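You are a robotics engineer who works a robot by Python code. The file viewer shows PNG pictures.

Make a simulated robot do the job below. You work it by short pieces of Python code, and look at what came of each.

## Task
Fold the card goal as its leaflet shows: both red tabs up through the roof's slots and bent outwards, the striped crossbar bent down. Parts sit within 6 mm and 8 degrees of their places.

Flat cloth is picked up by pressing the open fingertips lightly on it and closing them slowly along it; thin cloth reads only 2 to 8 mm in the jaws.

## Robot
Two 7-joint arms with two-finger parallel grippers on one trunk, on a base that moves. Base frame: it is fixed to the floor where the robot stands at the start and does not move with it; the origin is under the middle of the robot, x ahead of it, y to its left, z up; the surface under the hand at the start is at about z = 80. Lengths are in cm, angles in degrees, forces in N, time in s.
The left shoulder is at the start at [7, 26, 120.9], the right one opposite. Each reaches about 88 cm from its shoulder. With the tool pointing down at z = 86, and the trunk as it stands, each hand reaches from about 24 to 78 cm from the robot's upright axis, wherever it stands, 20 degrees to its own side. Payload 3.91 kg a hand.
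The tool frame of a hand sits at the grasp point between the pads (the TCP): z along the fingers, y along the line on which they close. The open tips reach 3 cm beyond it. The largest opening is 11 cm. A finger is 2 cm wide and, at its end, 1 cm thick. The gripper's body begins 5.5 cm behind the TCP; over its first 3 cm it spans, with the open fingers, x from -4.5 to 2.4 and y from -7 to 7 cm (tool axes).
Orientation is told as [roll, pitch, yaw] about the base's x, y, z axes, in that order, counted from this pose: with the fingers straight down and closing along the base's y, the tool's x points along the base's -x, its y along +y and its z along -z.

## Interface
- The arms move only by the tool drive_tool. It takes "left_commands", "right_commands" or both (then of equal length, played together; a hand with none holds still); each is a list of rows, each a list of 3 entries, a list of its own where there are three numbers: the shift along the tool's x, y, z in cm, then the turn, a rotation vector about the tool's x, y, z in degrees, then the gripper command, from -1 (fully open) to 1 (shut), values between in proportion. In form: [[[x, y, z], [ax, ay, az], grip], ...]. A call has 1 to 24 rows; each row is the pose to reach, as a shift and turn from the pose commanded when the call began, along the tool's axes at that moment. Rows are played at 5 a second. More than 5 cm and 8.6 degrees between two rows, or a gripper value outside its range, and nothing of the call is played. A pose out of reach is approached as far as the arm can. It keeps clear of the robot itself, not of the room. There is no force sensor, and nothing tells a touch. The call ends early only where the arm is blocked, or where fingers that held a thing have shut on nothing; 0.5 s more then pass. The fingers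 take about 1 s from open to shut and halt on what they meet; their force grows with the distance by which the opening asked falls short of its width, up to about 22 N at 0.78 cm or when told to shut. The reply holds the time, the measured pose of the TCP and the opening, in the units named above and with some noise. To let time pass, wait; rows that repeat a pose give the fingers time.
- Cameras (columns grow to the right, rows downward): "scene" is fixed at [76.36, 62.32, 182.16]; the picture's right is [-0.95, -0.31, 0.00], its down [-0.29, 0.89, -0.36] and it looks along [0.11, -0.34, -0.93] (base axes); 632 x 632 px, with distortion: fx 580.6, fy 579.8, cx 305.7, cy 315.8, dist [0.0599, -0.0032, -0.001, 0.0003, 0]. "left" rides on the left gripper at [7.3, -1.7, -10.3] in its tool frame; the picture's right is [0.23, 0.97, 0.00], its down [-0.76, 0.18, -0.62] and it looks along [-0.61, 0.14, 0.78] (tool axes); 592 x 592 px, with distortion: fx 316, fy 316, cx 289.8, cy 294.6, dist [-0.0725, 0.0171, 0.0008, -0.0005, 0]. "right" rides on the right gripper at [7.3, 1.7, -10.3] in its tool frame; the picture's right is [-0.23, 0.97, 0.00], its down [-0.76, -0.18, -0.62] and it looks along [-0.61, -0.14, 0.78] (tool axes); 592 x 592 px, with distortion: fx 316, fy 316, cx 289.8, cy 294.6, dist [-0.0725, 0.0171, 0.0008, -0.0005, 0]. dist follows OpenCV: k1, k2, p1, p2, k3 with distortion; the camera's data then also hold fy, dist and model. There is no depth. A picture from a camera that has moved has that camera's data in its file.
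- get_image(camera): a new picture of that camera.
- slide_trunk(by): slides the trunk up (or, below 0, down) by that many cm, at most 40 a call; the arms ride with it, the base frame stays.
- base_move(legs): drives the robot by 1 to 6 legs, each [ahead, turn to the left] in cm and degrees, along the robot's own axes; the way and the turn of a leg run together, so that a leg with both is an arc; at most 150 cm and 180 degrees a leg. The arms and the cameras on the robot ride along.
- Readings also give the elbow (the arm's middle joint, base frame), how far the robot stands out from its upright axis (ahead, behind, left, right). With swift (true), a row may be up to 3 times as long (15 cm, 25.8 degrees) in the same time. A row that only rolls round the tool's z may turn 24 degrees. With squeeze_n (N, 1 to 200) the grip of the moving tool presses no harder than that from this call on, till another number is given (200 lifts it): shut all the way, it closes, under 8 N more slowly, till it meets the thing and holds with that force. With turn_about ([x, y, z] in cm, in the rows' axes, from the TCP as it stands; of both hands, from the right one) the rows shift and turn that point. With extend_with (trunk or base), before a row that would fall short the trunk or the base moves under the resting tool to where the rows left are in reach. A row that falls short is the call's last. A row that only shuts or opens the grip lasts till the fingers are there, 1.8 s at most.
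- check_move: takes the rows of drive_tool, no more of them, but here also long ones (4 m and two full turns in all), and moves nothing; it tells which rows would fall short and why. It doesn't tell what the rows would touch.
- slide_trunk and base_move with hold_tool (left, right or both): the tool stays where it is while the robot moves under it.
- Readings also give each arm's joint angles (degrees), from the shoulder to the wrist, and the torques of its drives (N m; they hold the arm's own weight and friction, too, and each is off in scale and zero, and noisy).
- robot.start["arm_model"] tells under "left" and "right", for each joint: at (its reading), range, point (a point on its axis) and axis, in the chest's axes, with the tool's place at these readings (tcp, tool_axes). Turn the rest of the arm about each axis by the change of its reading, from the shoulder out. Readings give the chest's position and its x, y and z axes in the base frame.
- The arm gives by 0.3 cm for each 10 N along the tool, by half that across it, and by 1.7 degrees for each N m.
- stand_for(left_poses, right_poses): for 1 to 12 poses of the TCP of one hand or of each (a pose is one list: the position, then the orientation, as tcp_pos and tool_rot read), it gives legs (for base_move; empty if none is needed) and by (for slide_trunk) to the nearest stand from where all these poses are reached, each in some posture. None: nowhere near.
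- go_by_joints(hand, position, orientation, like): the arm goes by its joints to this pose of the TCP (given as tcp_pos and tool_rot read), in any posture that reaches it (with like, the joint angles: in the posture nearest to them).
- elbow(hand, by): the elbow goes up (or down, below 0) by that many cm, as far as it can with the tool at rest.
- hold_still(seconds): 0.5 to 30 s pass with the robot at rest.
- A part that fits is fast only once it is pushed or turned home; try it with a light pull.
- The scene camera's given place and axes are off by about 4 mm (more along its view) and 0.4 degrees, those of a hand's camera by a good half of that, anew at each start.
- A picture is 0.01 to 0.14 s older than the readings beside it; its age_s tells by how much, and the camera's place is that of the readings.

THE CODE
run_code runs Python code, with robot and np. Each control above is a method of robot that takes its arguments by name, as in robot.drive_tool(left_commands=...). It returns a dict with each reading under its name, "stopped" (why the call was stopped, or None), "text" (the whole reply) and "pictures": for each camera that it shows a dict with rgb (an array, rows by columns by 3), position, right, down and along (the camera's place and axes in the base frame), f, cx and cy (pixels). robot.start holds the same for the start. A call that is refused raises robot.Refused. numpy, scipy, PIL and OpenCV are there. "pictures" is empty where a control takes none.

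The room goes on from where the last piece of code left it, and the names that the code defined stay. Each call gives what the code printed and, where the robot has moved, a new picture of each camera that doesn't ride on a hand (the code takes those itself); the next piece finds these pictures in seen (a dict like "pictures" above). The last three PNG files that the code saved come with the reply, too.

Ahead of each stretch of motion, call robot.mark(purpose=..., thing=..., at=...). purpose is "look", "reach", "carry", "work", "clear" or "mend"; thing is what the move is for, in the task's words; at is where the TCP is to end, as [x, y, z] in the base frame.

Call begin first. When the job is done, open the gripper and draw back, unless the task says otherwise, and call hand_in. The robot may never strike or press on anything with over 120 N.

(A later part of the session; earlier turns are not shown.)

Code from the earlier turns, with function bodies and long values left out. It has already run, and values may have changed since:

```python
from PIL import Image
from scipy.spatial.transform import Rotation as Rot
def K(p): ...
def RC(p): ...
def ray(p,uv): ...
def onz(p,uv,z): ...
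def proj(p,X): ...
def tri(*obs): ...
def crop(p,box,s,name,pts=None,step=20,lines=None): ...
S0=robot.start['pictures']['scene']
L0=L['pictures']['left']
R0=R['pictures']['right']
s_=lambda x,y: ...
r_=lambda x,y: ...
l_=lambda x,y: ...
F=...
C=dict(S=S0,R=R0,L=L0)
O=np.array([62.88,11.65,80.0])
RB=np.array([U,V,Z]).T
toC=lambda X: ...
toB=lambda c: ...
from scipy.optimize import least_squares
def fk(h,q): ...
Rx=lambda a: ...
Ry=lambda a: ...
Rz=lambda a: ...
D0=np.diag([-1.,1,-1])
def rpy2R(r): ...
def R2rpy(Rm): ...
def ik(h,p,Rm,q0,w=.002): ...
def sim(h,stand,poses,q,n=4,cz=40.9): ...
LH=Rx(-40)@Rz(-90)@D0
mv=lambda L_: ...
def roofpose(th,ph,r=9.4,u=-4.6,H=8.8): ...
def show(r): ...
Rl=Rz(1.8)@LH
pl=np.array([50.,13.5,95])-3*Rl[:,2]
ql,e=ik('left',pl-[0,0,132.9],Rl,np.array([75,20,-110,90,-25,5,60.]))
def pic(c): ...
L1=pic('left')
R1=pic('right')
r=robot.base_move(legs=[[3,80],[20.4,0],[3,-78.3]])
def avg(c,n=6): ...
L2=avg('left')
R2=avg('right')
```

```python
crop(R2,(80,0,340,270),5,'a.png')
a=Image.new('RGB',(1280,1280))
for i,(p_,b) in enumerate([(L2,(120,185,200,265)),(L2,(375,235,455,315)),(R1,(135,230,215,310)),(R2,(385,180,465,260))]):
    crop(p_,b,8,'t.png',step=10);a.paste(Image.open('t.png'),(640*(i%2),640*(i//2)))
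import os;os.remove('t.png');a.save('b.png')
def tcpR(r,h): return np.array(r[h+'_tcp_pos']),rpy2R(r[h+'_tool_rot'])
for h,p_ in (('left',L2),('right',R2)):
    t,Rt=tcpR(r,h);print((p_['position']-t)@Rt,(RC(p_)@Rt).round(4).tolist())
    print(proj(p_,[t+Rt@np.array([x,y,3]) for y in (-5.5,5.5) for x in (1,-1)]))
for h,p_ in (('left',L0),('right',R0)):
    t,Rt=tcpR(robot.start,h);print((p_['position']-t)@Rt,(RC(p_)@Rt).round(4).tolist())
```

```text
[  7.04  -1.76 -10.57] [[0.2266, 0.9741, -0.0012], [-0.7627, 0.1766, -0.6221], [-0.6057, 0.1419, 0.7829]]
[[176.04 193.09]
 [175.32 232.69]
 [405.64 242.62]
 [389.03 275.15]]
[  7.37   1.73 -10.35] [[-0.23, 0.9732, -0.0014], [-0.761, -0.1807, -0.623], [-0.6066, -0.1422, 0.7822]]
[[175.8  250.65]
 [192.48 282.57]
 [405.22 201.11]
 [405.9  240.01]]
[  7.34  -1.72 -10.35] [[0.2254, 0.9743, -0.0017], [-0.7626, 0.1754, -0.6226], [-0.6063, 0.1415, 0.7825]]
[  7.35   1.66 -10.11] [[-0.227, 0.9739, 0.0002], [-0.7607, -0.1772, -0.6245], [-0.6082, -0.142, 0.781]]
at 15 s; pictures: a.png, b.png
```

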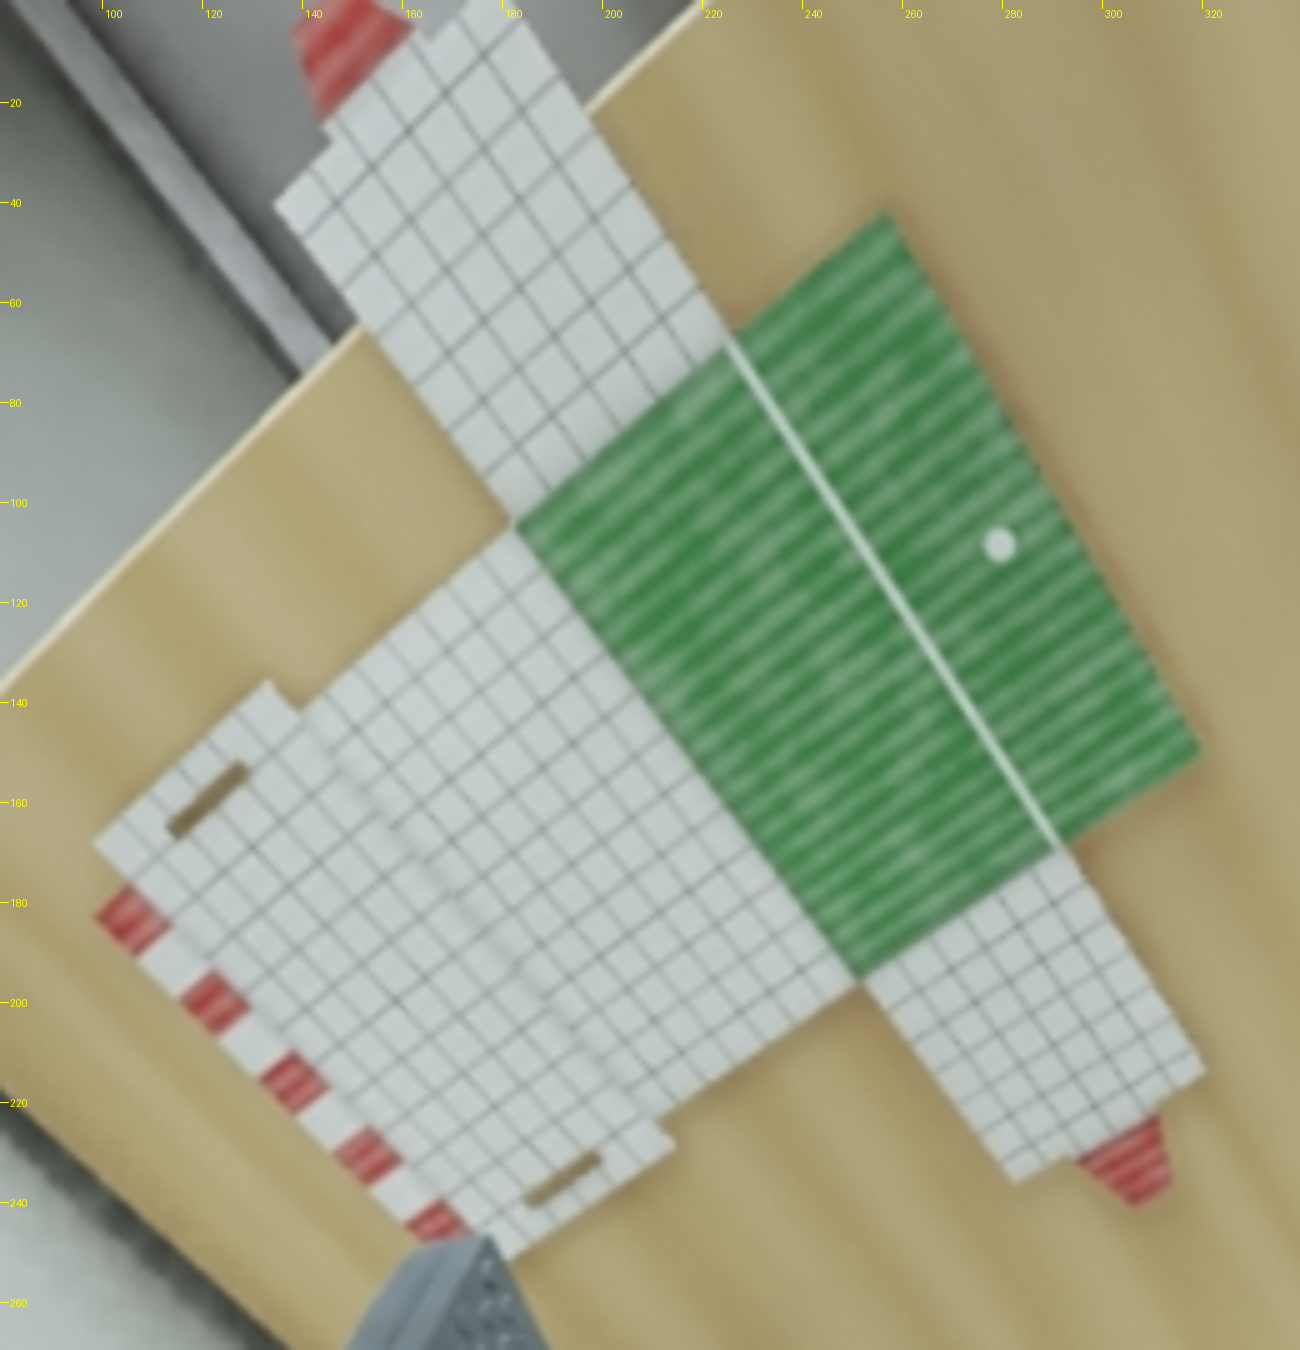

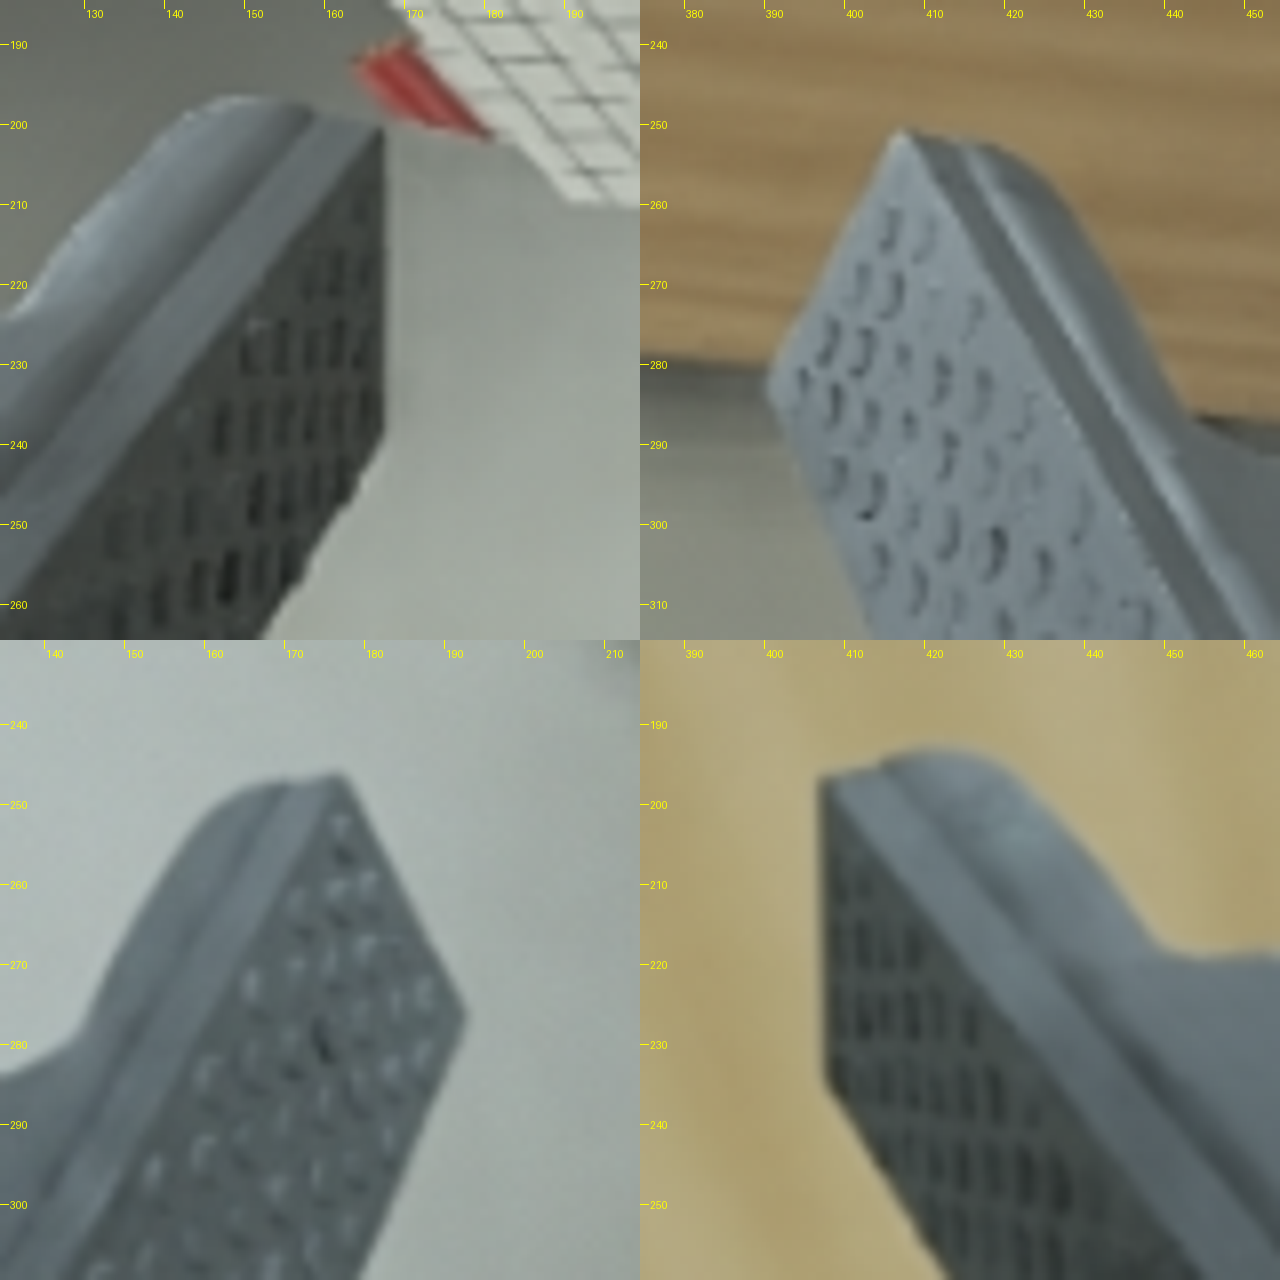

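```python
def mount(h):
    s=1 if h=='left' else -1
    al=np.array([-.6068,s*.1413,.7822]);al/=np.linalg.norm(al);ri=np.array([s*1.7,7.3,0]);ri/=np.linalg.norm(ri)
    return np.array([7.3,-s*1.7,-10.3]),np.array([ri,np.cross(al,ri),al])
def orth(M):
    a,_,b=np.linalg.svd(M);return a@b
def toolof(p,h):
    t,M=mount(h);Rt=orth(RC(p).T@M);return np.array(p['position'])-Rt@t,Rt
def corr(p,d):
    q=dict(p);M=orth(RC(p));q['position']=np.array(p['position'])+M.T@d[:3];M2=Rot.from_rotvec(np.radians(d[3:6])).as_matrix()@M
    q['right'],q['down'],q['along']=M2;return q
r2=lambda x,y:(80+x/5-.5,y/5-.5);l2=lambda x,y:(150+x/5-.5,130+y/5-.5);l1=lambda x,y:(200+x/4-.5,y/4-.5)
add={'R2':(r2,dict(floor_front_near=(887,209),floor_front_far=(1204,754),floor_back_near=(513,526),floor_back_far=(859,981),spot=(1000,545),line_near=(728,341),line_far=(1056,846),wallN_top_back=(272,204),wallF_top_front=(1208,1071),wallF_top_back=(1015,1185),tabF_tip_front=(1173,1184),tabF_tip_back=(1135,1208),tabF_base_front=(1159,1113),tabF_base_back=(1075,1163),roof_back_near=(270,678),roof_back_far=(678,1145),back_top_near=(300,711),back_top_far=(655,1121),roof_front_near=(91,843),bar_tip_near=(94,917),bar_base_near=(130,884),slotN_front=(171,834),slotN_back=(246,766),slotF_front=(527,1205),slotF_back=(600,1154),tabN_base_back=(321,124),tabN_base_front=(415,29))),
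'L2':(l2,dict(floor_front_near=(329,141),floor_front_far=(1080,171),floor_back_near=(487,420),floor_back_far=(1038,461),spot=(700,209),line_near=(405,273),line_far=(1059,311),wallN_top_front=(78,256),wallF_top_front=(1461,334),wallF_top_back=(1370,488),tabF_tip_front=(1556,414),tabF_tip_back=(1535,443),tabF_base_back=(1411,450),roof_back_near=(522,538),roof_back_far=(1057,583),roof_front_far=(1043,665),bar_tip_far=(998,679))),
'L1':(l1,dict(floor_back_near=(705,416),wallN_top_back=(259,412),tabN_tip_front=(83,205),tabN_tip_back=(113,287),tabN_base_front=(158,144),tabN_base_back=(212,321),roof_back_near=(625,685),back_top_near=(672,687),roof_front_near=(616,843),bar_tip_near=(658,875),bar_base_near=(661,847),bar_tip_far=(1147,912),bar_base_far=(1172,884),roof_front_far=(1227,887),roof_back_far=(1389,731),back_top_far=(1340,727),slotN_back=(666,743),slotN_front=(661,808),slotF_back=(1283,781),slotF_front=(1218,847)))}
for c,(f_,d) in add.items():
    for k,v in d.items(): F[k][c]=f_(*v)
C.update(R2=R2,L2=L2,L1=L1)
dims0=dict(W=7.95,D=12.8,v0=.1,v1=7.8,H=8.85,vl=7.65,vs=10.8,nk=.35,tN=1.6,tF=2.7,tc=3.95,tb=1.65,tt=.8,HB=8.8,WR=9.15,DR=8.35,WB=7.7,DB=1.95,us=7.9,s0=2.4,s1=6.0,WK=7.95)
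def model(g):
    m={}
    for s,n,N in((-1,'near','N'),(1,'far','F')):
        m['floor_front_'+n]=(s*g['W'],g['D']);m['floor_back_'+n]=(s*g['W'],0);m['line_'+n]=(s*g['W'],g['vl'])
        e=g['W']+g['H'];m[f'wall{N}_top_front']=(s*e,g['v1']);m[f'wall{N}_top_back']=(s*e,g['v0'])
        for k,z in(('front',1),('back',-1)):
            m[f'tab{N}_base_{k}']=(s*(e+g['nk']),g['tc']+z*g['tb']);m[f'tab{N}_tip_{k}']=(s*(e+g['nk']+g['t'+N]),g['tc']+z*g['tt'])
        m['roof_back_'+n]=(s*g['WR'],-g['HB']);m['back_top_'+n]=(s*g['WK'],-g['HB']);e=-g['HB']-g['DR']
        m['roof_front_'+n]=(s*g['WR'],e);m['bar_base_'+n]=(s*g['WB'],e);m['bar_tip_'+n]=(s*g['WB'],e-g['DB'])
        m[f'slot{N}_front']=(s*g['us'],-g['HB']-g['s1']);m[f'slot{N}_back']=(s*g['us'],-g['HB']-g['s0'])
    m['spot']=(0,g['vs']);return m
tipsuv=dict(left=[(167.3,200.3),(167.5,239),(406.5,250.3),(390,283)],right=[(177.3,245.7),(193,276.7),(406.5,196.5),(407.5,235)])
def res(x):
    cs=dict(S=x[0:6],L=x[6:12],R=x[12:18]);o=x[18:21];Rc=Rz(x[21]);g=dict(zip(dims0,x[25:]));m=model(g)
    P={c:corr(p,cs[c[0]]) for c,p in C.items()};e=[]
    for c in P:
        ks=[k for k in F if c in F[k]]
        e+=list(((proj(P[c],[o+Rc@np.r_[m[k],0] for k in ks])-[F[k][c] for k in ks])/.5).ravel())
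    for h,c in(('left','L2'),('right','R2')):
        t,Rt=toolof(C[c],h);e+=list(((proj(P[c],[t+Rt@np.array([a*x[22],b*x[23],x[24]]) for b in(-1,1) for a in(1,-1)])-tipsuv[h])/.6).ravel())
    return np.r_[e,x[:6]/[.4,.4,.7,.4,.4,.4],x[6:18]/.22,(x[22:25]-[1,5.5,3])/[.05,.15,.1]]
x0=np.r_[np.zeros(18),O,21.8,1,5.5,3,list(dims0.values())]
s=least_squares(res,x0,loss='soft_l1');x=s.x;sd=np.sqrt(np.diag(np.linalg.inv(s.jac.T@s.jac)))
print(x[:18].reshape(3,6),x[18:25],sd[18:25],np.std(s.fun));G=dict(zip(dims0,x[25:]));print({k:round(float(v),2) for k,v in G.items()})
CAL=dict(scene=x[:6].copy(),left=x[6:12].copy(),right=x[12:18].copy());X0=x.copy()
```

```text
[[-0.12 -0.37 -0.13 -0.15 -0.04 -0.34]
 [ 0.1  -0.01  0.1  -0.06  0.11 -0.06]
 [ 0.    0.32 -0.61 -0.06  0.29 -0.03]] [62.94 11.44 80.37 21.29  1.    5.66  2.99] [0.03 0.05 0.06 0.06 0.01 0.03 0.09] 0.8859876746406269
{'W': 7.97, 'D': 12.94, 'v0': 0.12, 'v1': 7.93, 'H': 8.92, 'vl': 7.75, 'vs': 10.97, 'nk': 0.38, 'tN': 1.65, 'tF': 2.78, 'tc': 4.01, 'tb': 1.67, 'tt': 0.81, 'HB': 8.85, 'WR': 9.19, 'DR': 8.44, 'WB': 7.69, 'DB': 1.93, 'us': 7.91, 's0': 2.5, 's1': 6.07, 'WK': 8.0}
at 15 s; pictures: none, as the robot has not moved
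```

```python
CF=dict(o=np.array([62.94,11.44,80.1]),R=Rz(21.3))   # card frame, z=0 on the table
cB=lambda p:np.array(p,float)@CF['R'].T+CF['o']
cC=lambda X:(np.array(X,float)-CF['o'])@CF['R']
def pose(tip,Rc,back=3.):  # card-frame point on the tool axis, 'back' cm beyond the TCP
    Rb=CF['R']@Rc;return cB(tip)-back*Rb[:,2],Rb
def cpic(c,n=1): return corr(avg(c,n),CAL[c])
def actual(h): return toolof(pic(h),h)
RN=Ry(-20)@D0
p,Rb=pose((-18.5,4.03,8),RN)
def toChest(r,p,Rb):
    A=np.array(r['chest axes']).T;return A.T@(p-r['chest position']),A.T@Rb
q,e=ik('right',*toChest(r,p,Rb),np.array([-6,8,-22,125,9,-100,-7.]));print(p,R2rpy(Rb),q,e)
robot.mark(purpose='reach',thing='near side wall of the card goal',at=pose((-16.85,4.03,.1),RN,2)[0].tolist())
r=robot.go_by_joints(hand='right',position=p.tolist(),orientation=R2rpy(Rb).tolist(),like=q.tolist());show(r)
CMD={'right':(p,Rb)}
for h in('left','right'):
    a=actual(h);print(h,a[0],R2rpy(a[1]))
R3=avg('right',3);L3=avg('left',3)
Image.fromarray(np.hstack([L3['rgb'],R3['rgb']])).save('a.png')
```

```text
[43.28  8.1  90.92] [ -0.  -20.   21.3] [  -9.52    8.16  -23.69  133.53    8.34 -101.71   -2.34] 0.0002530123331483652
t 20.5 stopped None chest [7.85, 23.68, 132.86] base [7.75, 23.81, 1.6]
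  left [57.32, 40.3, 97.15] [-0.2, -40.1, -86.6] w 11.01 q [83.6, 42.5, -112.5, 103.2, -29.9, 9.7, 60.8] elbow(table) [ 4.54 65.66 48.2 ] tau [16.14, 0.83, 6.92, 1.37, 1.29, 0.21, 0.32]
  right [43.35, 8.06, 90.95] [0.1, -20.1, 21.2] w 11.0 q [-9.6, 8.4, -24.0, 133.6, 8.4, -101.6, -1.9] elbow(table) [-54.26   1.89  15.42] tau [3.34, 0.03, 0.98, 5.43, -0.15, 0.16, 0.0]
left [57.28 40.28 97.5 ] [ -0.16 -40.19 -86.66]
right [43.32  8.17 90.9 ] [  0.12 -20.05  21.16]
at 20 s; pictures: scene, a.png
```

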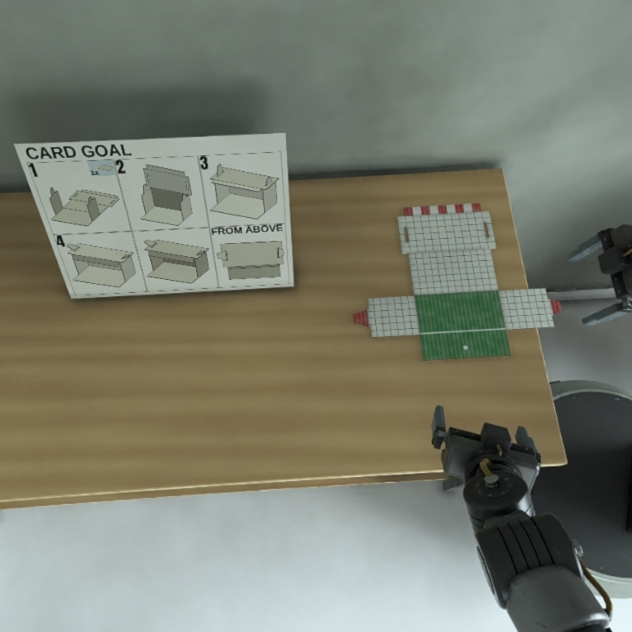

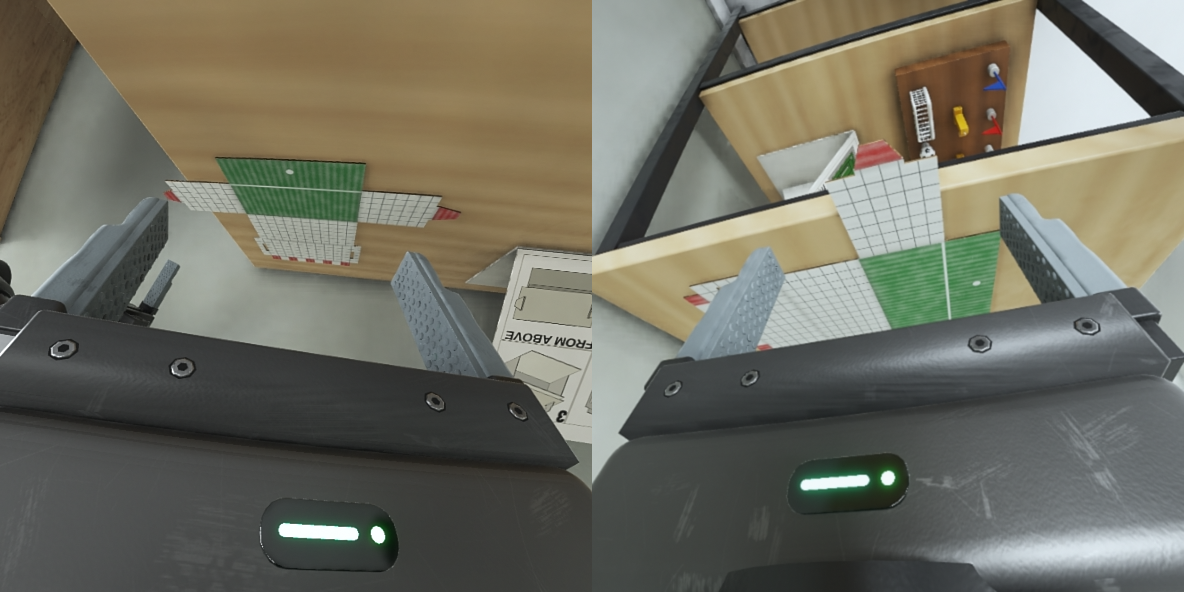

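```python
for n,p_,h,rd in [('L0',L0,'left',[44.31,42.91,108.58]),('L1',L1,'left',[50.02,15.51,97.26]),('L2',L2,'left',[57.3,40.33,97.15]),('L3',L3,'left',[57.32,40.3,97.15]),('R0',R0,'right',[52.75,-1.87,107.19]),('R1',R1,'right',[52.74,-2,119.14]),('R2',R2,'right',[60.52,23.1,119.08]),('R3',R3,'right',[43.35,8.06,90.95])]:
    a=toolof(p_,h);print(n,a[0],a[0]-rd,R2rpy(a[1]))
def fkB(r,h):
    A=np.array(r['chest axes']).T;a,b,_=fk(h,r[h+'_joint angles']);return A@a+r['chest position'],A@b
print(fkB(r,'left')[0],fkB(r,'right')[0],r['chest axes'])
print(robot.get_image(camera='left')['text'])
m=model(G);pts=np.array([cB([*v,.2]) for v in m.values()])
crop(corr(R3,CAL['right']),(80,120,440,360),4,'a.png',pts=pts)
```

```text
L0 [ 44.26  42.9  108.63] [-0.05 -0.01  0.05] [0.09 0.05 0.02]
L1 [49.78 15.26 97.34] [-0.24 -0.25  0.08] [ -0.25 -40.18 -88.  ]
L2 [57.25 40.31 97.51] [-0.05 -0.02  0.36] [ -0.13 -40.22 -86.72]
L3 [57.28 40.28 97.5 ] [-0.04 -0.02  0.35] [ -0.16 -40.19 -86.66]
R0 [ 52.72  -1.92 107.01] [-0.03 -0.05 -0.18] [-0.04 -0.   -0.01]
R1 [ 52.65  -2.   118.96] [-0.09 -0.   -0.18] [-0.07  0.05  0.02]
R2 [ 60.44  23.12 119.13] [-0.08  0.02  0.05] [-0.12 -0.02  1.42]
R3 [43.32  8.17 90.9 ] [-0.03  0.11 -0.05] [  0.12 -20.05  21.16]
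[57.33 40.38 97.3 ] [43.31  8.12 90.92] [[0.9997, 0.0262, -0.0001], [-0.0262, 0.9997, 0.0], [0.0001, 0.0, 1.0]]
taken
at 20 s; pictures: a.png
```

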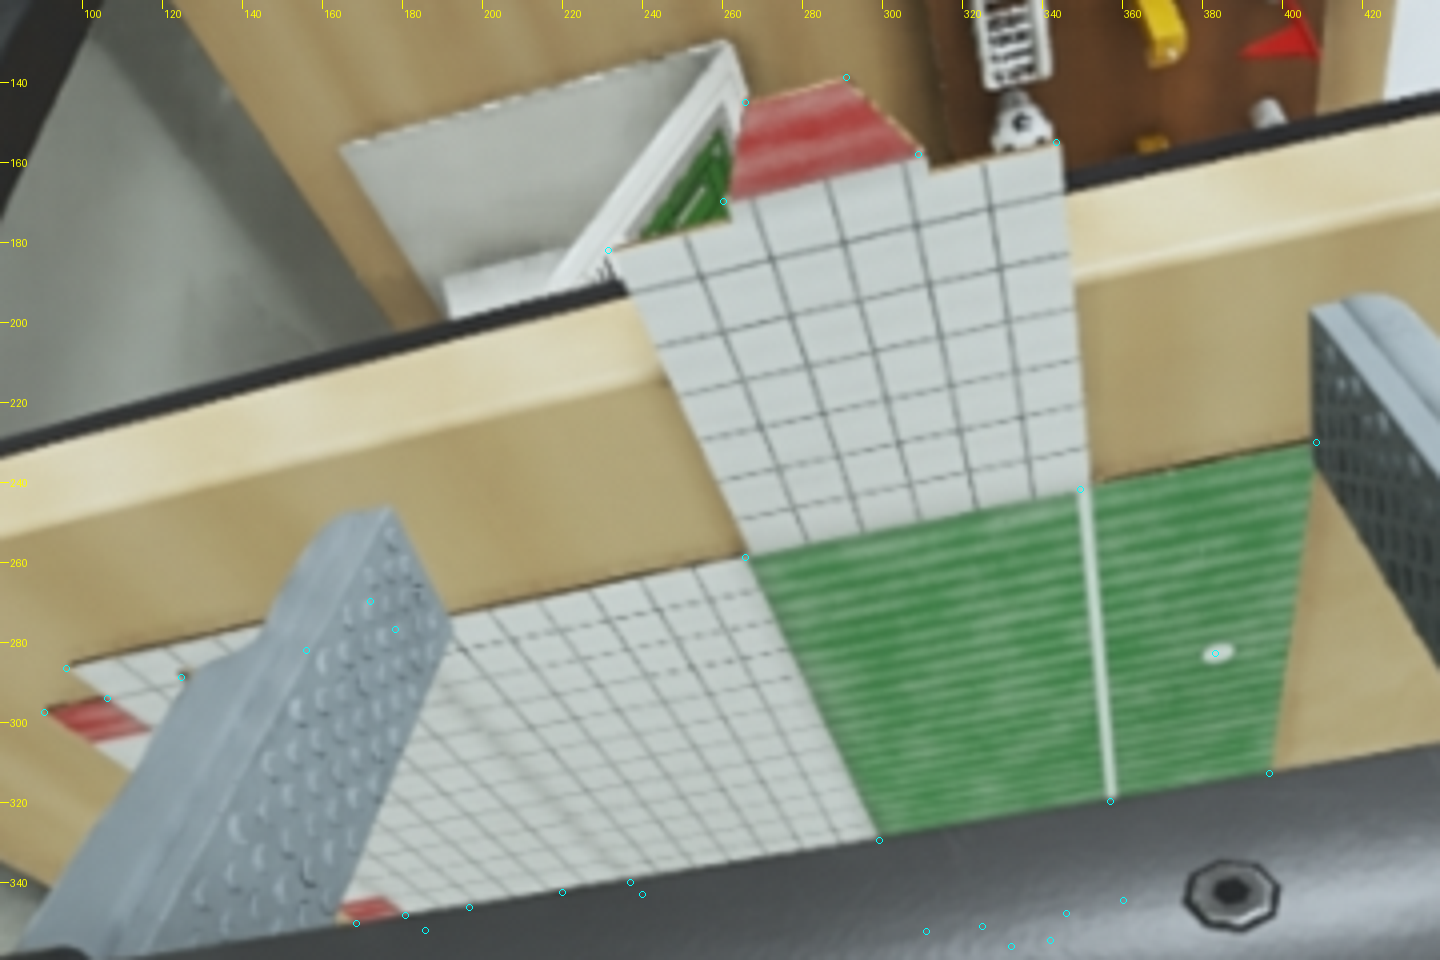

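```python
from scipy.spatial.transform import Slerp
CMD['left']=(np.array([57.31,40.34,97.3]),rpy2R([-0.1,-40.1,-86.6]))
GR={'left':-1.,'right':-1.}
gw=lambda w:float(np.clip(1-2*w/11,-1,1))
def ease(n,a=.3):
    t=np.arange(1,n+1)/n;v=1/(1-a)
    return np.where(t<a,v*t*t/(2*a),np.where(t>1-a,1-v*(1-t)**2/(2*a),v*(t-a/2)))
def lerp(A,B,s): return A[0]+(B[0]-A[0])*s,Rot.from_rotvec(Rot.from_matrix(B[1]@A[1].T).as_rotvec()*s).as_matrix()@A[1]
def line(A,B,n,g): return [(*lerp(A,B,s),g) for s in ease(n)]
def rows(h,path):
    p0,R_=CMD[h];return [[(R_.T@(p-p0)).tolist(),np.degrees(Rot.from_matrix(R_.T@Q).as_rotvec()).tolist(),float(g)] for p,Q,g in path]
def chk(**paths): return robot.check_move(**{h+'_commands':rows(h,p) for h,p in paths.items()})['text']
def go(left=None,right=None,**kw):
    global r
    P={h:p for h,p in(('left',left),('right',right)) if p}
    r=robot.drive_tool(**{h+'_commands':rows(h,p) for h,p in P.items()},**kw)
    for h,p in P.items():
        CMD[h]=p[-1][:2];GR[h]=p[-1][2]
    rep(r,P.keys());return r
def rep(r,hs=('left','right')):
    extra=[l for l in r['text'].split('\n') if not l.startswith(('left_','right_','time','trunk tr','robot x','stands','chest'))]
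    print('t',r['time'],'stopped',r['stopped'],'chest',r['chest position'],extra)
    for h in hs:
        t,Rt=tcpR(r,h);f=fkB(r,h)[0]
        print(' ',h,'tip(card)',cC(t+3*Rt[:,2]),'err',(t-CMD[h][0])@CF['R'],'fk',(f-CMD[h][0])@CF['R'],'rot',np.degrees(Rot.from_matrix(Rt@CMD[h][1].T).as_rotvec())@CF['R'],'w',r[h+'_width'],'\n     q',r[h+'_joint angles'],'elbow',toC(r[h+'_elbow']).round(0),'tau',r[h+'_joint torques'])
PN=pose((-16.75,4.06,.1),RN,2)
path=line(CMD['right'],PN,7,gw(9.6))
print(chk(right=path))
go(right=path+[(*PN,1)],squeeze_n=4)
R4=cpic('right',2);Image.fromarray(R4['rgb']).resize((1184,1184),Image.BICUBIC).save('a.png')
```

```text
every row is in reach
t 24.4 stopped None chest [7.84, 23.7, 132.86] ["right joints allow a turn about the tool's z of: [230.0, -230.0]"]
  right tip(card) [-16.42   4.1   -0.88] err [-0.    0.03 -0.04] fk [0.07 0.1  0.06] rot [ 0.09  0.2  -0.07] w 7.77 
     q [-12.1, 4.1, -20.8, 117.3, 9.9, -84.6, -8.6] elbow [-54.   5.  15.] tau [3.45, -0.51, 0.46, 5.8, -0.22, 0.21, -0.11]
at 24 s; pictures: scene, a.png
```

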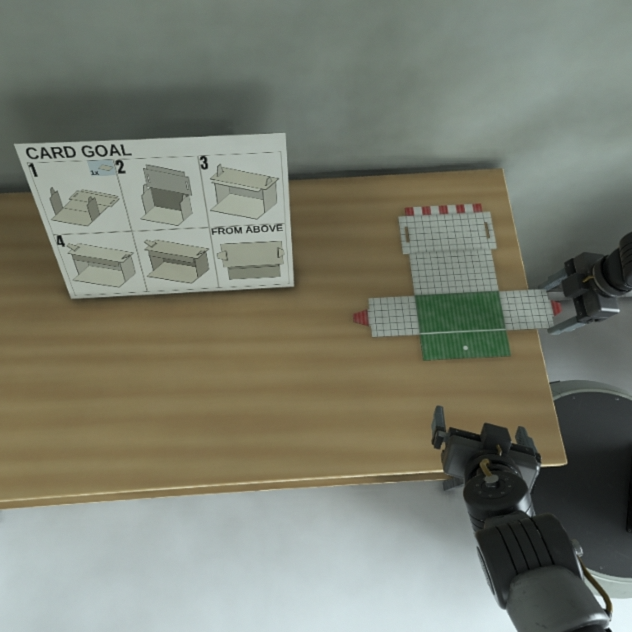

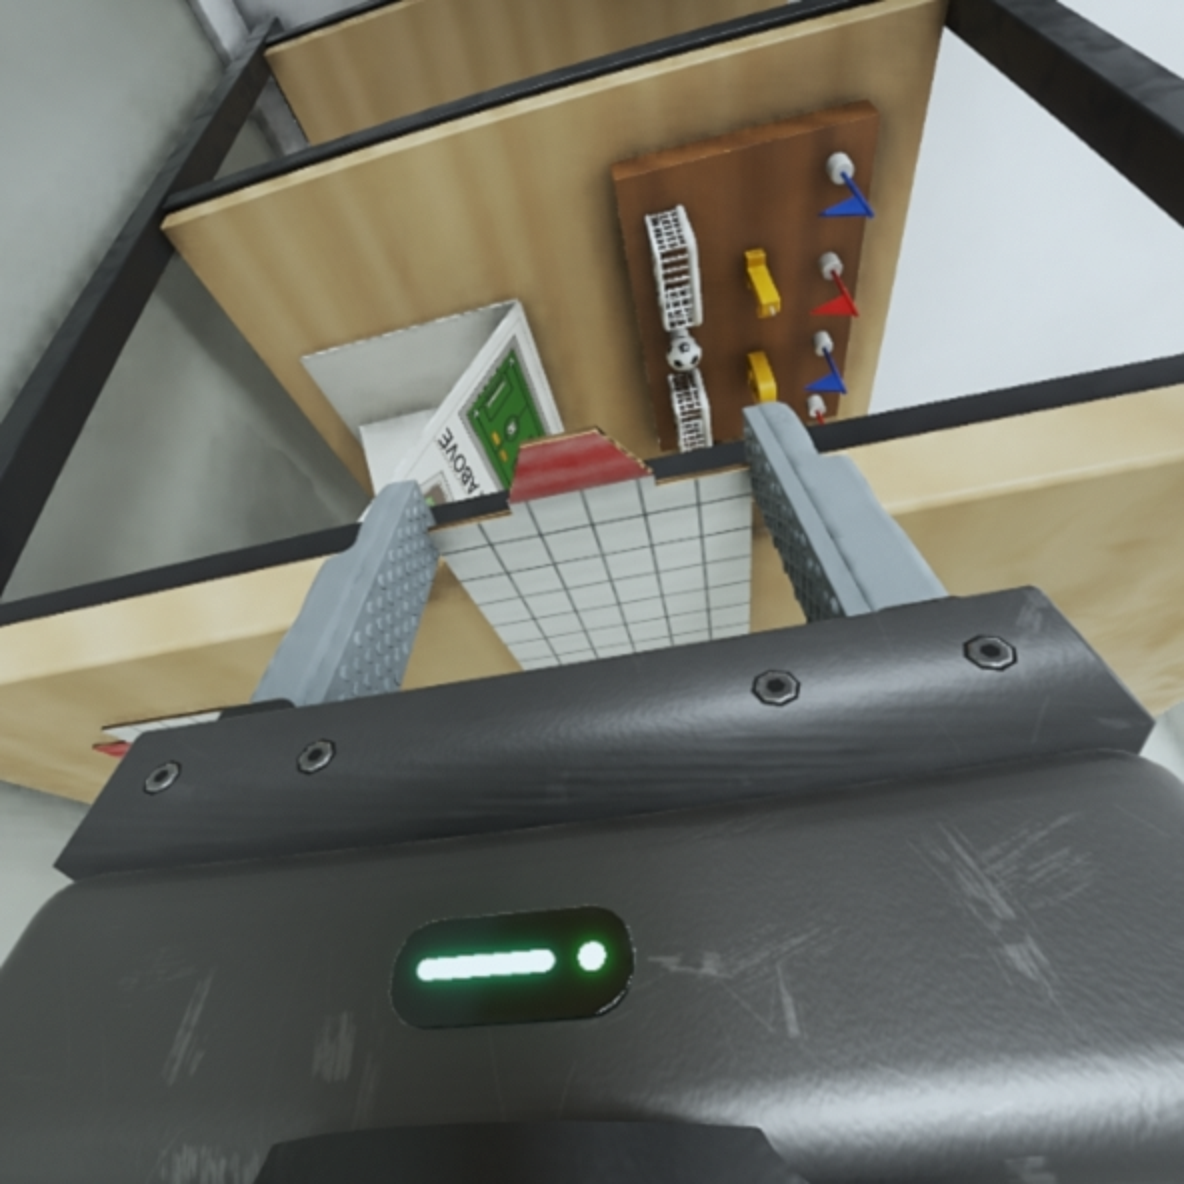

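```python
CF0=dict(CF)
def cardat(s):
    Rr=Rz(-20*s);t=np.array([-2.3*s,6.45+1*s,0])-Rr@np.array([0,6.45,0])
    return dict(o=CF0['o']+CF0['R']@t,R=CF0['R']@Rr)
pr=[]
for s_i in ease(11):
    CF.update(cardat(s_i));pr.append((*pose((-16.75,4.06,.1),RN,2),1))
def hold(z,v=10.8):  # lowest edge of the left tips at (0,v,z)
    return pose(np.array([0,v,z])-LH[:,0],LH)
print(LH[:,0])
plf=line(CMD['left'],hold(1.3),11,-1)
print(chk(right=pr,left=plf))
robot.mark(purpose='carry',thing='card goal',at=pr[-1][0].tolist())
go(right=pr,left=plf)
S5=cpic('scene',3);L5=cpic('left',3)
pts=np.array([cB([*v,.2]) for v in m.values()])
crop(S5,(370,170,632,420),5,'a.png',pts=pts);crop(L5,(0,80,592,400),2.7,'b.png',pts=pts)
```

```text
[-0.    0.77 -0.64]
every row is in reach
t 27.1 stopped None chest [7.85, 23.68, 132.83] ["left joints allow a turn about the tool's z of: [250.0, -170.0]", "right joints allow a turn about the tool's z of: [140.0, -270.0]"]
  left tip(card) [-0.01 10.04  1.89] err [-0.02  0.   -0.05] fk [-0.01  0.01 -0.02] rot [-0.    0.08  0.14] w 11.01 
     q [67.4, 14.8, -111.8, 78.1, -23.5, 4.2, 59.3] elbow [ 3. 48. 37.] tau [17.46, -0.55, 6.08, 1.86, 1.15, 0.33, 0.3]
  right tip(card) [-16.47   4.11  -0.95] err [-0.05  0.05 -0.11] fk [-0.01  0.12 -0.01] rot [ 0.   0.1 -0.2] w 7.77 
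     q [14.9, 24.4, -76.3, 117.2, 20.4, -92.5, 57.5] elbow [-44. -11.  18.] tau [6.62, 1.04, 2.8, 5.3, 0.16, 0.14, -0.08]
at 27 s; pictures: scene, a.png, b.png
```

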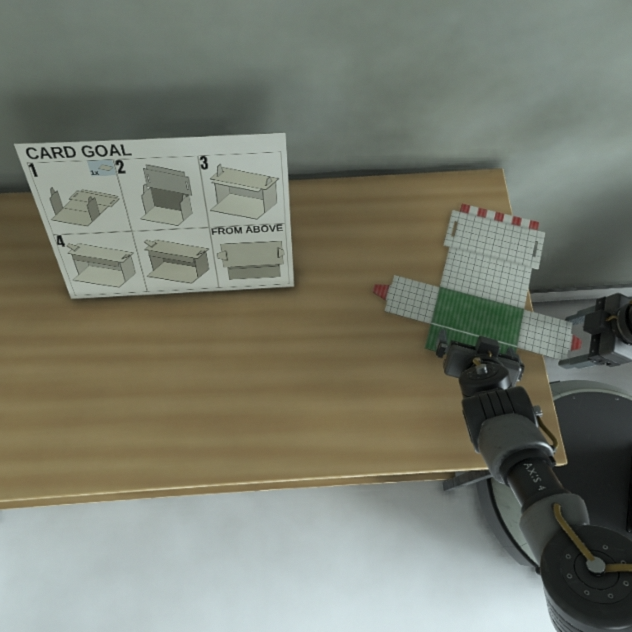

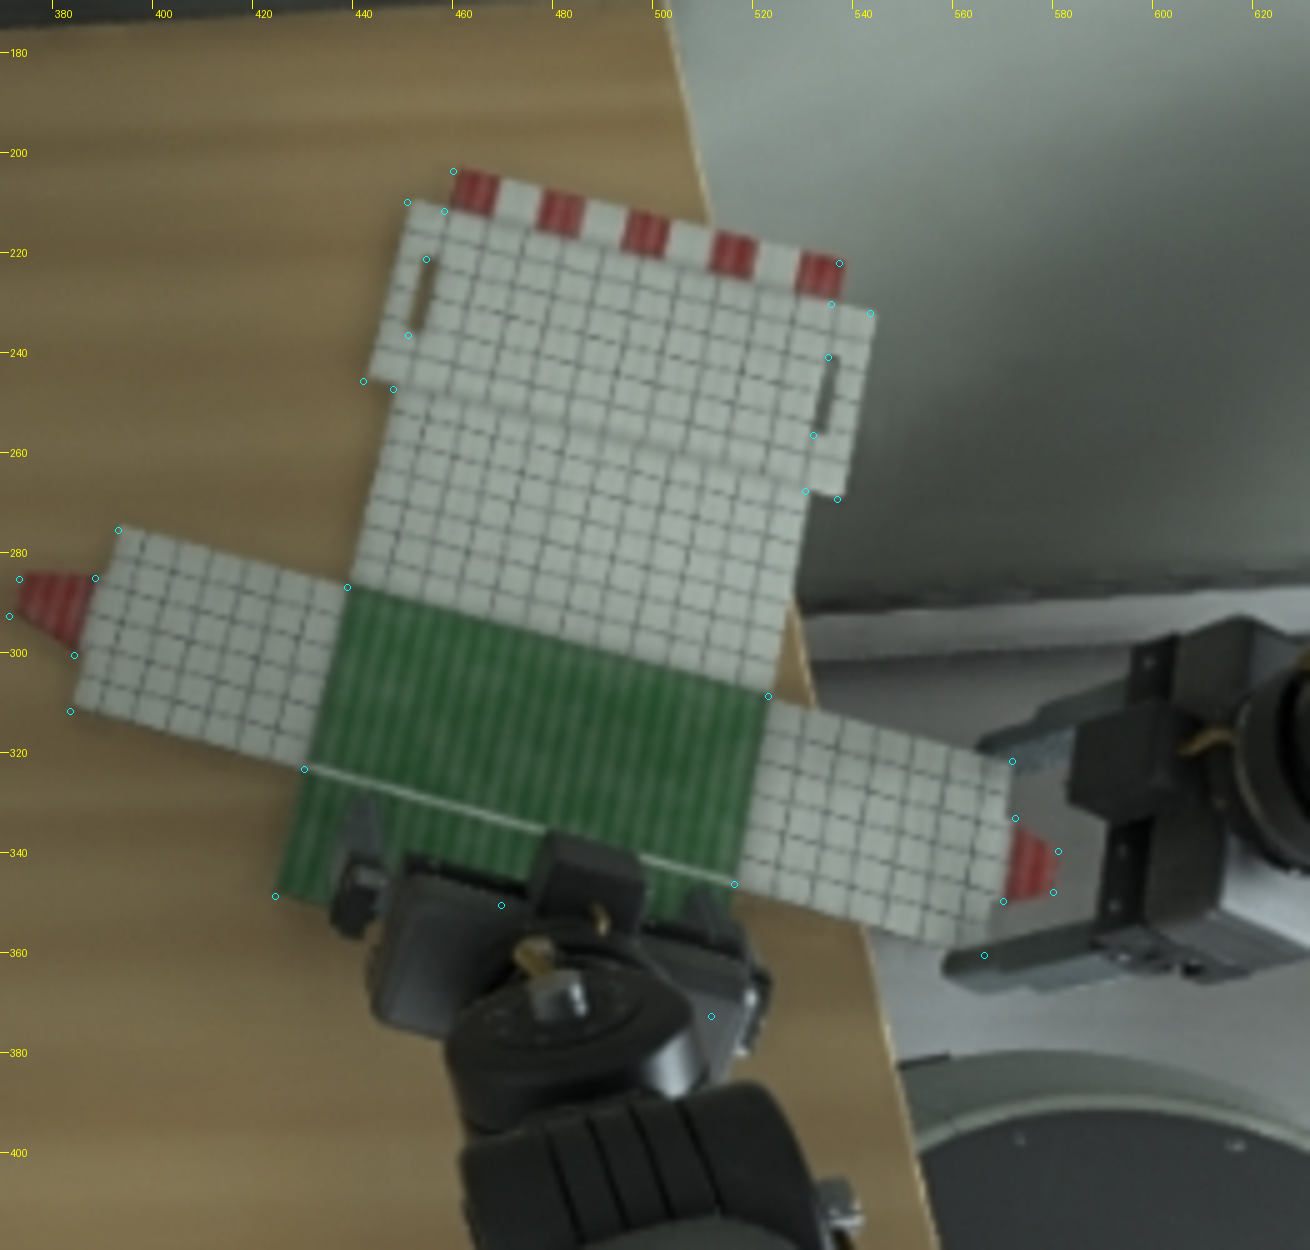

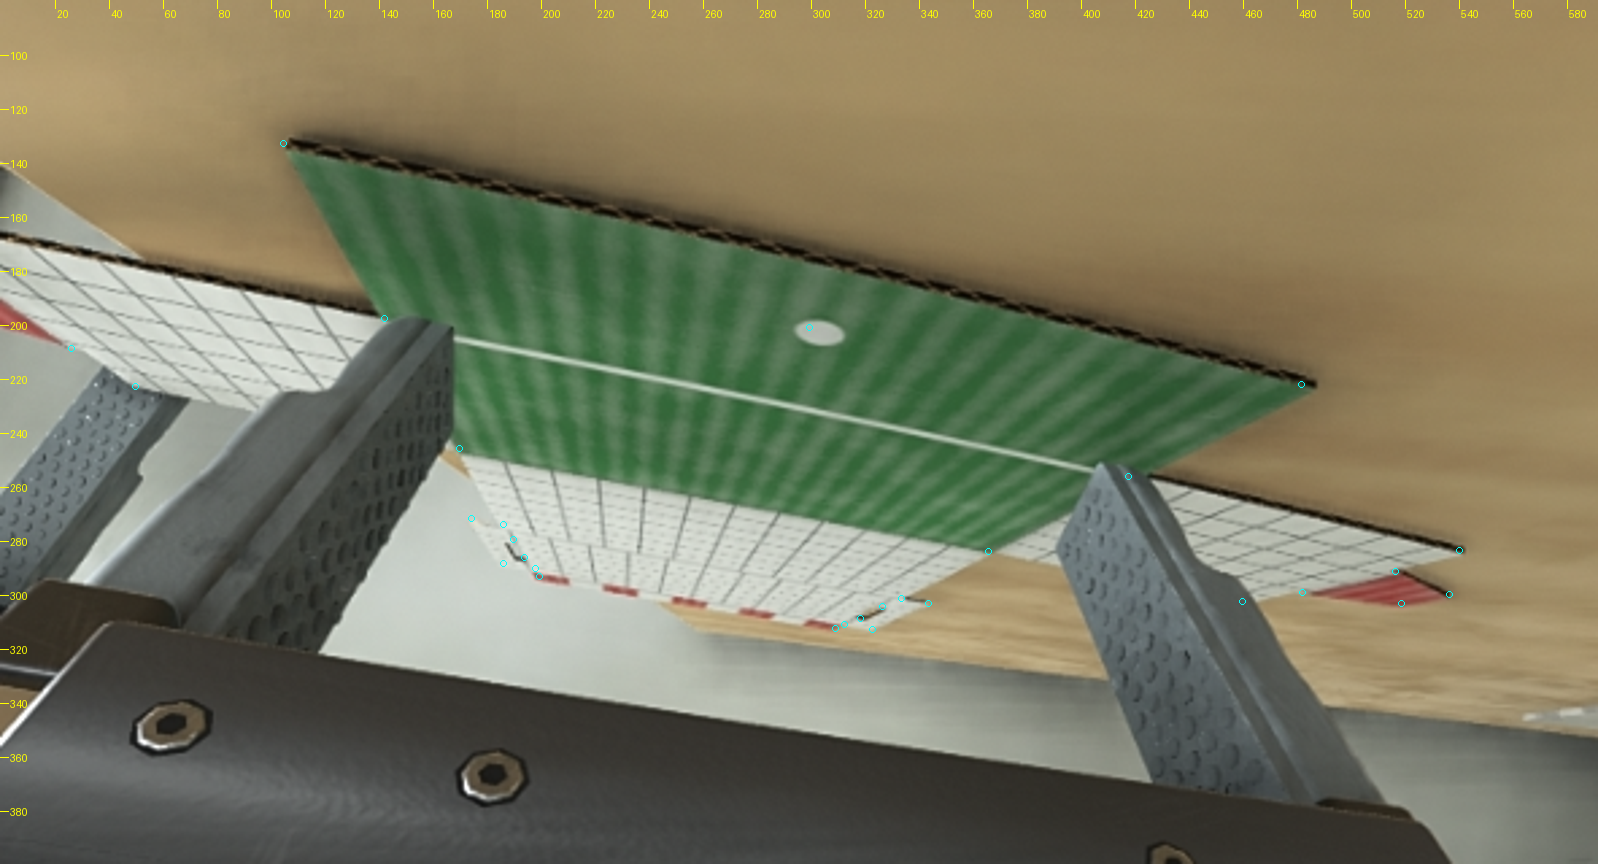

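```python
tau_free={'left':np.array(r['left_joint torques'])}
robot.mark(purpose='work',thing='card goal floor (hold it down)',at=hold(0.2)[0].tolist())
go(left=line(CMD['left'],hold(-.2),4,-1))
def jac(r,h):
    A=np.array(r['chest axes']).T;q=np.array(r[h+'_joint angles']);a,b,_=fk(h,q);J=[]
    for i in range(7):
        d=q.copy();d[i]+=.01;a2,b2,_=fk(h,d);J.append(CF['R'].T@A@(a2+3*b2[:,2]-a-3*b[:,2])/100/np.radians(.01))
    return np.array(J)
J=jac(r,'left');print(J.T,np.linalg.lstsq(J,np.array(r['left_joint torques'])-tau_free['left'],rcond=None)[0])
L6=cpic('left',3);crop(L6,(0,80,592,400),2.7,'b.png',pts=pts)
```

```text
t 28.1 stopped None chest [7.6, 23.68, 132.85] ["left joints allow a turn about the tool's z of: [250.0, -180.0]"]
  left tip(card) [-0.04  9.98  0.79] err [-0.04 -0.05  0.34] fk [-0.11 -0.03  0.36] rot [-0.3 -0.  -0. ] w 11.0 
     q [66.1, 14.1, -112.0, 75.7, -22.7, 5.1, 58.0] elbow [ 3. 48. 37.] tau [15.09, -0.86, 4.55, 0.93, 0.73, 0.01, 0.23]
[[ 0.52  0.27  0.24 -0.42  0.16 -0.19  0.  ]
 [ 0.    0.61 -0.29 -0.24 -0.19 -0.09 -0.  ]
 [ 0.43 -0.12  0.37  0.13  0.16  0.08  0.  ]] [ 1.22 -2.44 -6.87]
at 28 s; pictures: scene, b.png
```

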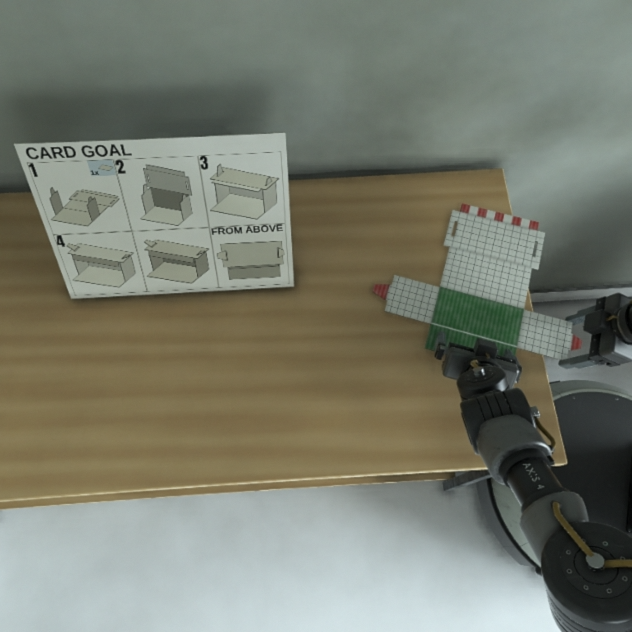

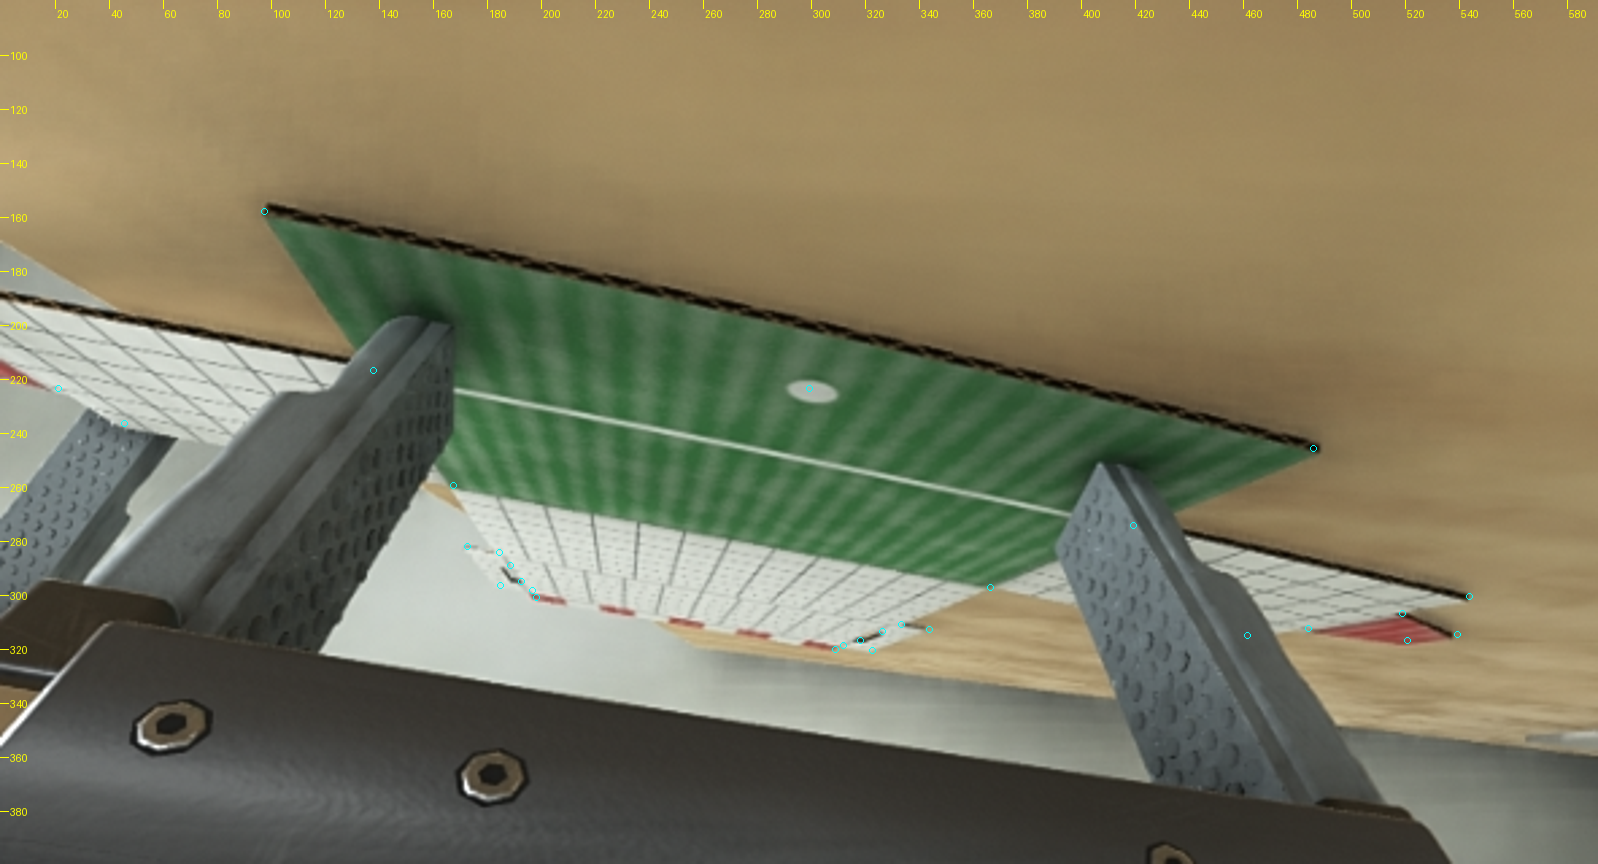

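```python
W=G['W']
def wallpt(s,a,rad): a=np.radians(a);return np.array([s*(W+rad*np.cos(a)),4.04,.1+rad*np.sin(a)])
def nearpose(a): return pose(wallpt(-1,a,8.78-.08*min(a,60)/60),RN,2)
pr=[(*nearpose(105*s_i),1) for s_i in ease(14)]
plf=[(*hold(-.55),-1)]*14
print(chk(right=pr,left=plf))
robot.mark(purpose='work',thing='near side wall (fold up)',at=pr[-1][0].tolist())
go(right=pr,left=plf)
def panels(aN=0,aF=0,th=0,ph=0,be=0,tN=0,tF=0,g=None,z0=.08,off=0):
    g=g or G;P={};W=g['W']
    P['floor']=np.array([(-W,0,z0+off),(W,0,z0+off),(W,g['D'],z0+off),(-W,g['D'],z0+off),(-W,0,z0+off)])
    for s,n,a,t in((-1,'N',aN,tN),(1,'F',aF,tF)):
        d=lambda a:np.array([s*np.cos(np.radians(a)),0,np.sin(np.radians(a))]);o=np.array([s*W,0,z0]);y=np.array([0,1.,0])
        P['wall'+n]=np.array([o+d(a)*h+y*v+off*d(a+90) for h,v in[(0,g['v0']),(g['H'],g['v0']),(g['H'],g['v1']),(0,g['v1'])]])
        o2=o+d(a)*(g['H']+g['nk'])
        P['tab'+n]=np.array([o2+d(a-t)*h+y*(g['tc']+v)+off*d(a-t+90) for h,v in[(0,-g['tb']),(g['t'+n],-g['tt']),(g['t'+n],g['tt']),(0,g['tb']),(0,-g['tb'])]])
    o=np.array([0,0,z0]);A=0
    for n,a,w,l in(('back',th,g['WK'],g['HB']),('roof',ph,g['WR'],g['DR']),('bar',be,g['WB'],g['DB'])):
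        A+=a;f=lambda L_:np.array([o+Rx(-A)@np.array([u,-h,off]) for u,h in L_])
        P[n]=f([(-w,0),(-w,l),(w,l),(w,0),(-w,0)])
        if n=='roof':
            for s,k in((-1,'N'),(1,'F')): P['slot'+k]=f([(s*g['us']+du,h) for du,h in[(-.3,g['s0']),(-.3,g['s1']),(.3,g['s1']),(.3,g['s0']),(-.3,g['s0'])]])
        o=o+Rx(-A)@np.array([0,-l,0])
    return P
wire=lambda **k:[cB(v) for v in panels(**k).values()]
L7=cpic('left',2);S7=cpic('scene',2);R7=cpic('right',2)
crop(L7,(0,120,592,400),2.7,'a.png',lines=wire(aN=105));crop(R7,(0,0,592,400),2.5,'b.png',lines=wire(aN=105))
```

```text
every row is in reach
t 31.2 stopped None chest [7.62, 23.61, 132.85] ["left joints allow a turn about the tool's z of: [250.0, -180.0]", "right joints allow a turn about the tool's z of: [160.0, -20.0]"]
  left tip(card) [0.01 9.94 0.78] err [ 0.   -0.08  0.67] fk [-0.04 -0.04  0.6 ] rot [-0.5 -0.   0.1] w 11.0 
     q [65.8, 14.2, -111.9, 75.4, -22.4, 5.4, 57.7] elbow [ 3. 48. 36.] tau [13.46, 0.3, 1.56, 1.09, -0.25, -0.43, 0.2]
  right tip(card) [-5.55  4.09  7.46] err [-0.15  0.06 -0.09] fk [-0.07  0.03  0.01] rot [-0.19  0.5  -0.27] w 7.75 
     q [18.8, 14.2, -55.7, 115.0, 28.8, -104.8, 28.9] elbow [-39.  -6.  18.] tau [12.88, -2.21, 3.08, 5.72, -0.03, 0.99, -0.1]
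at 31 s; pictures: scene, a.png, b.png
```

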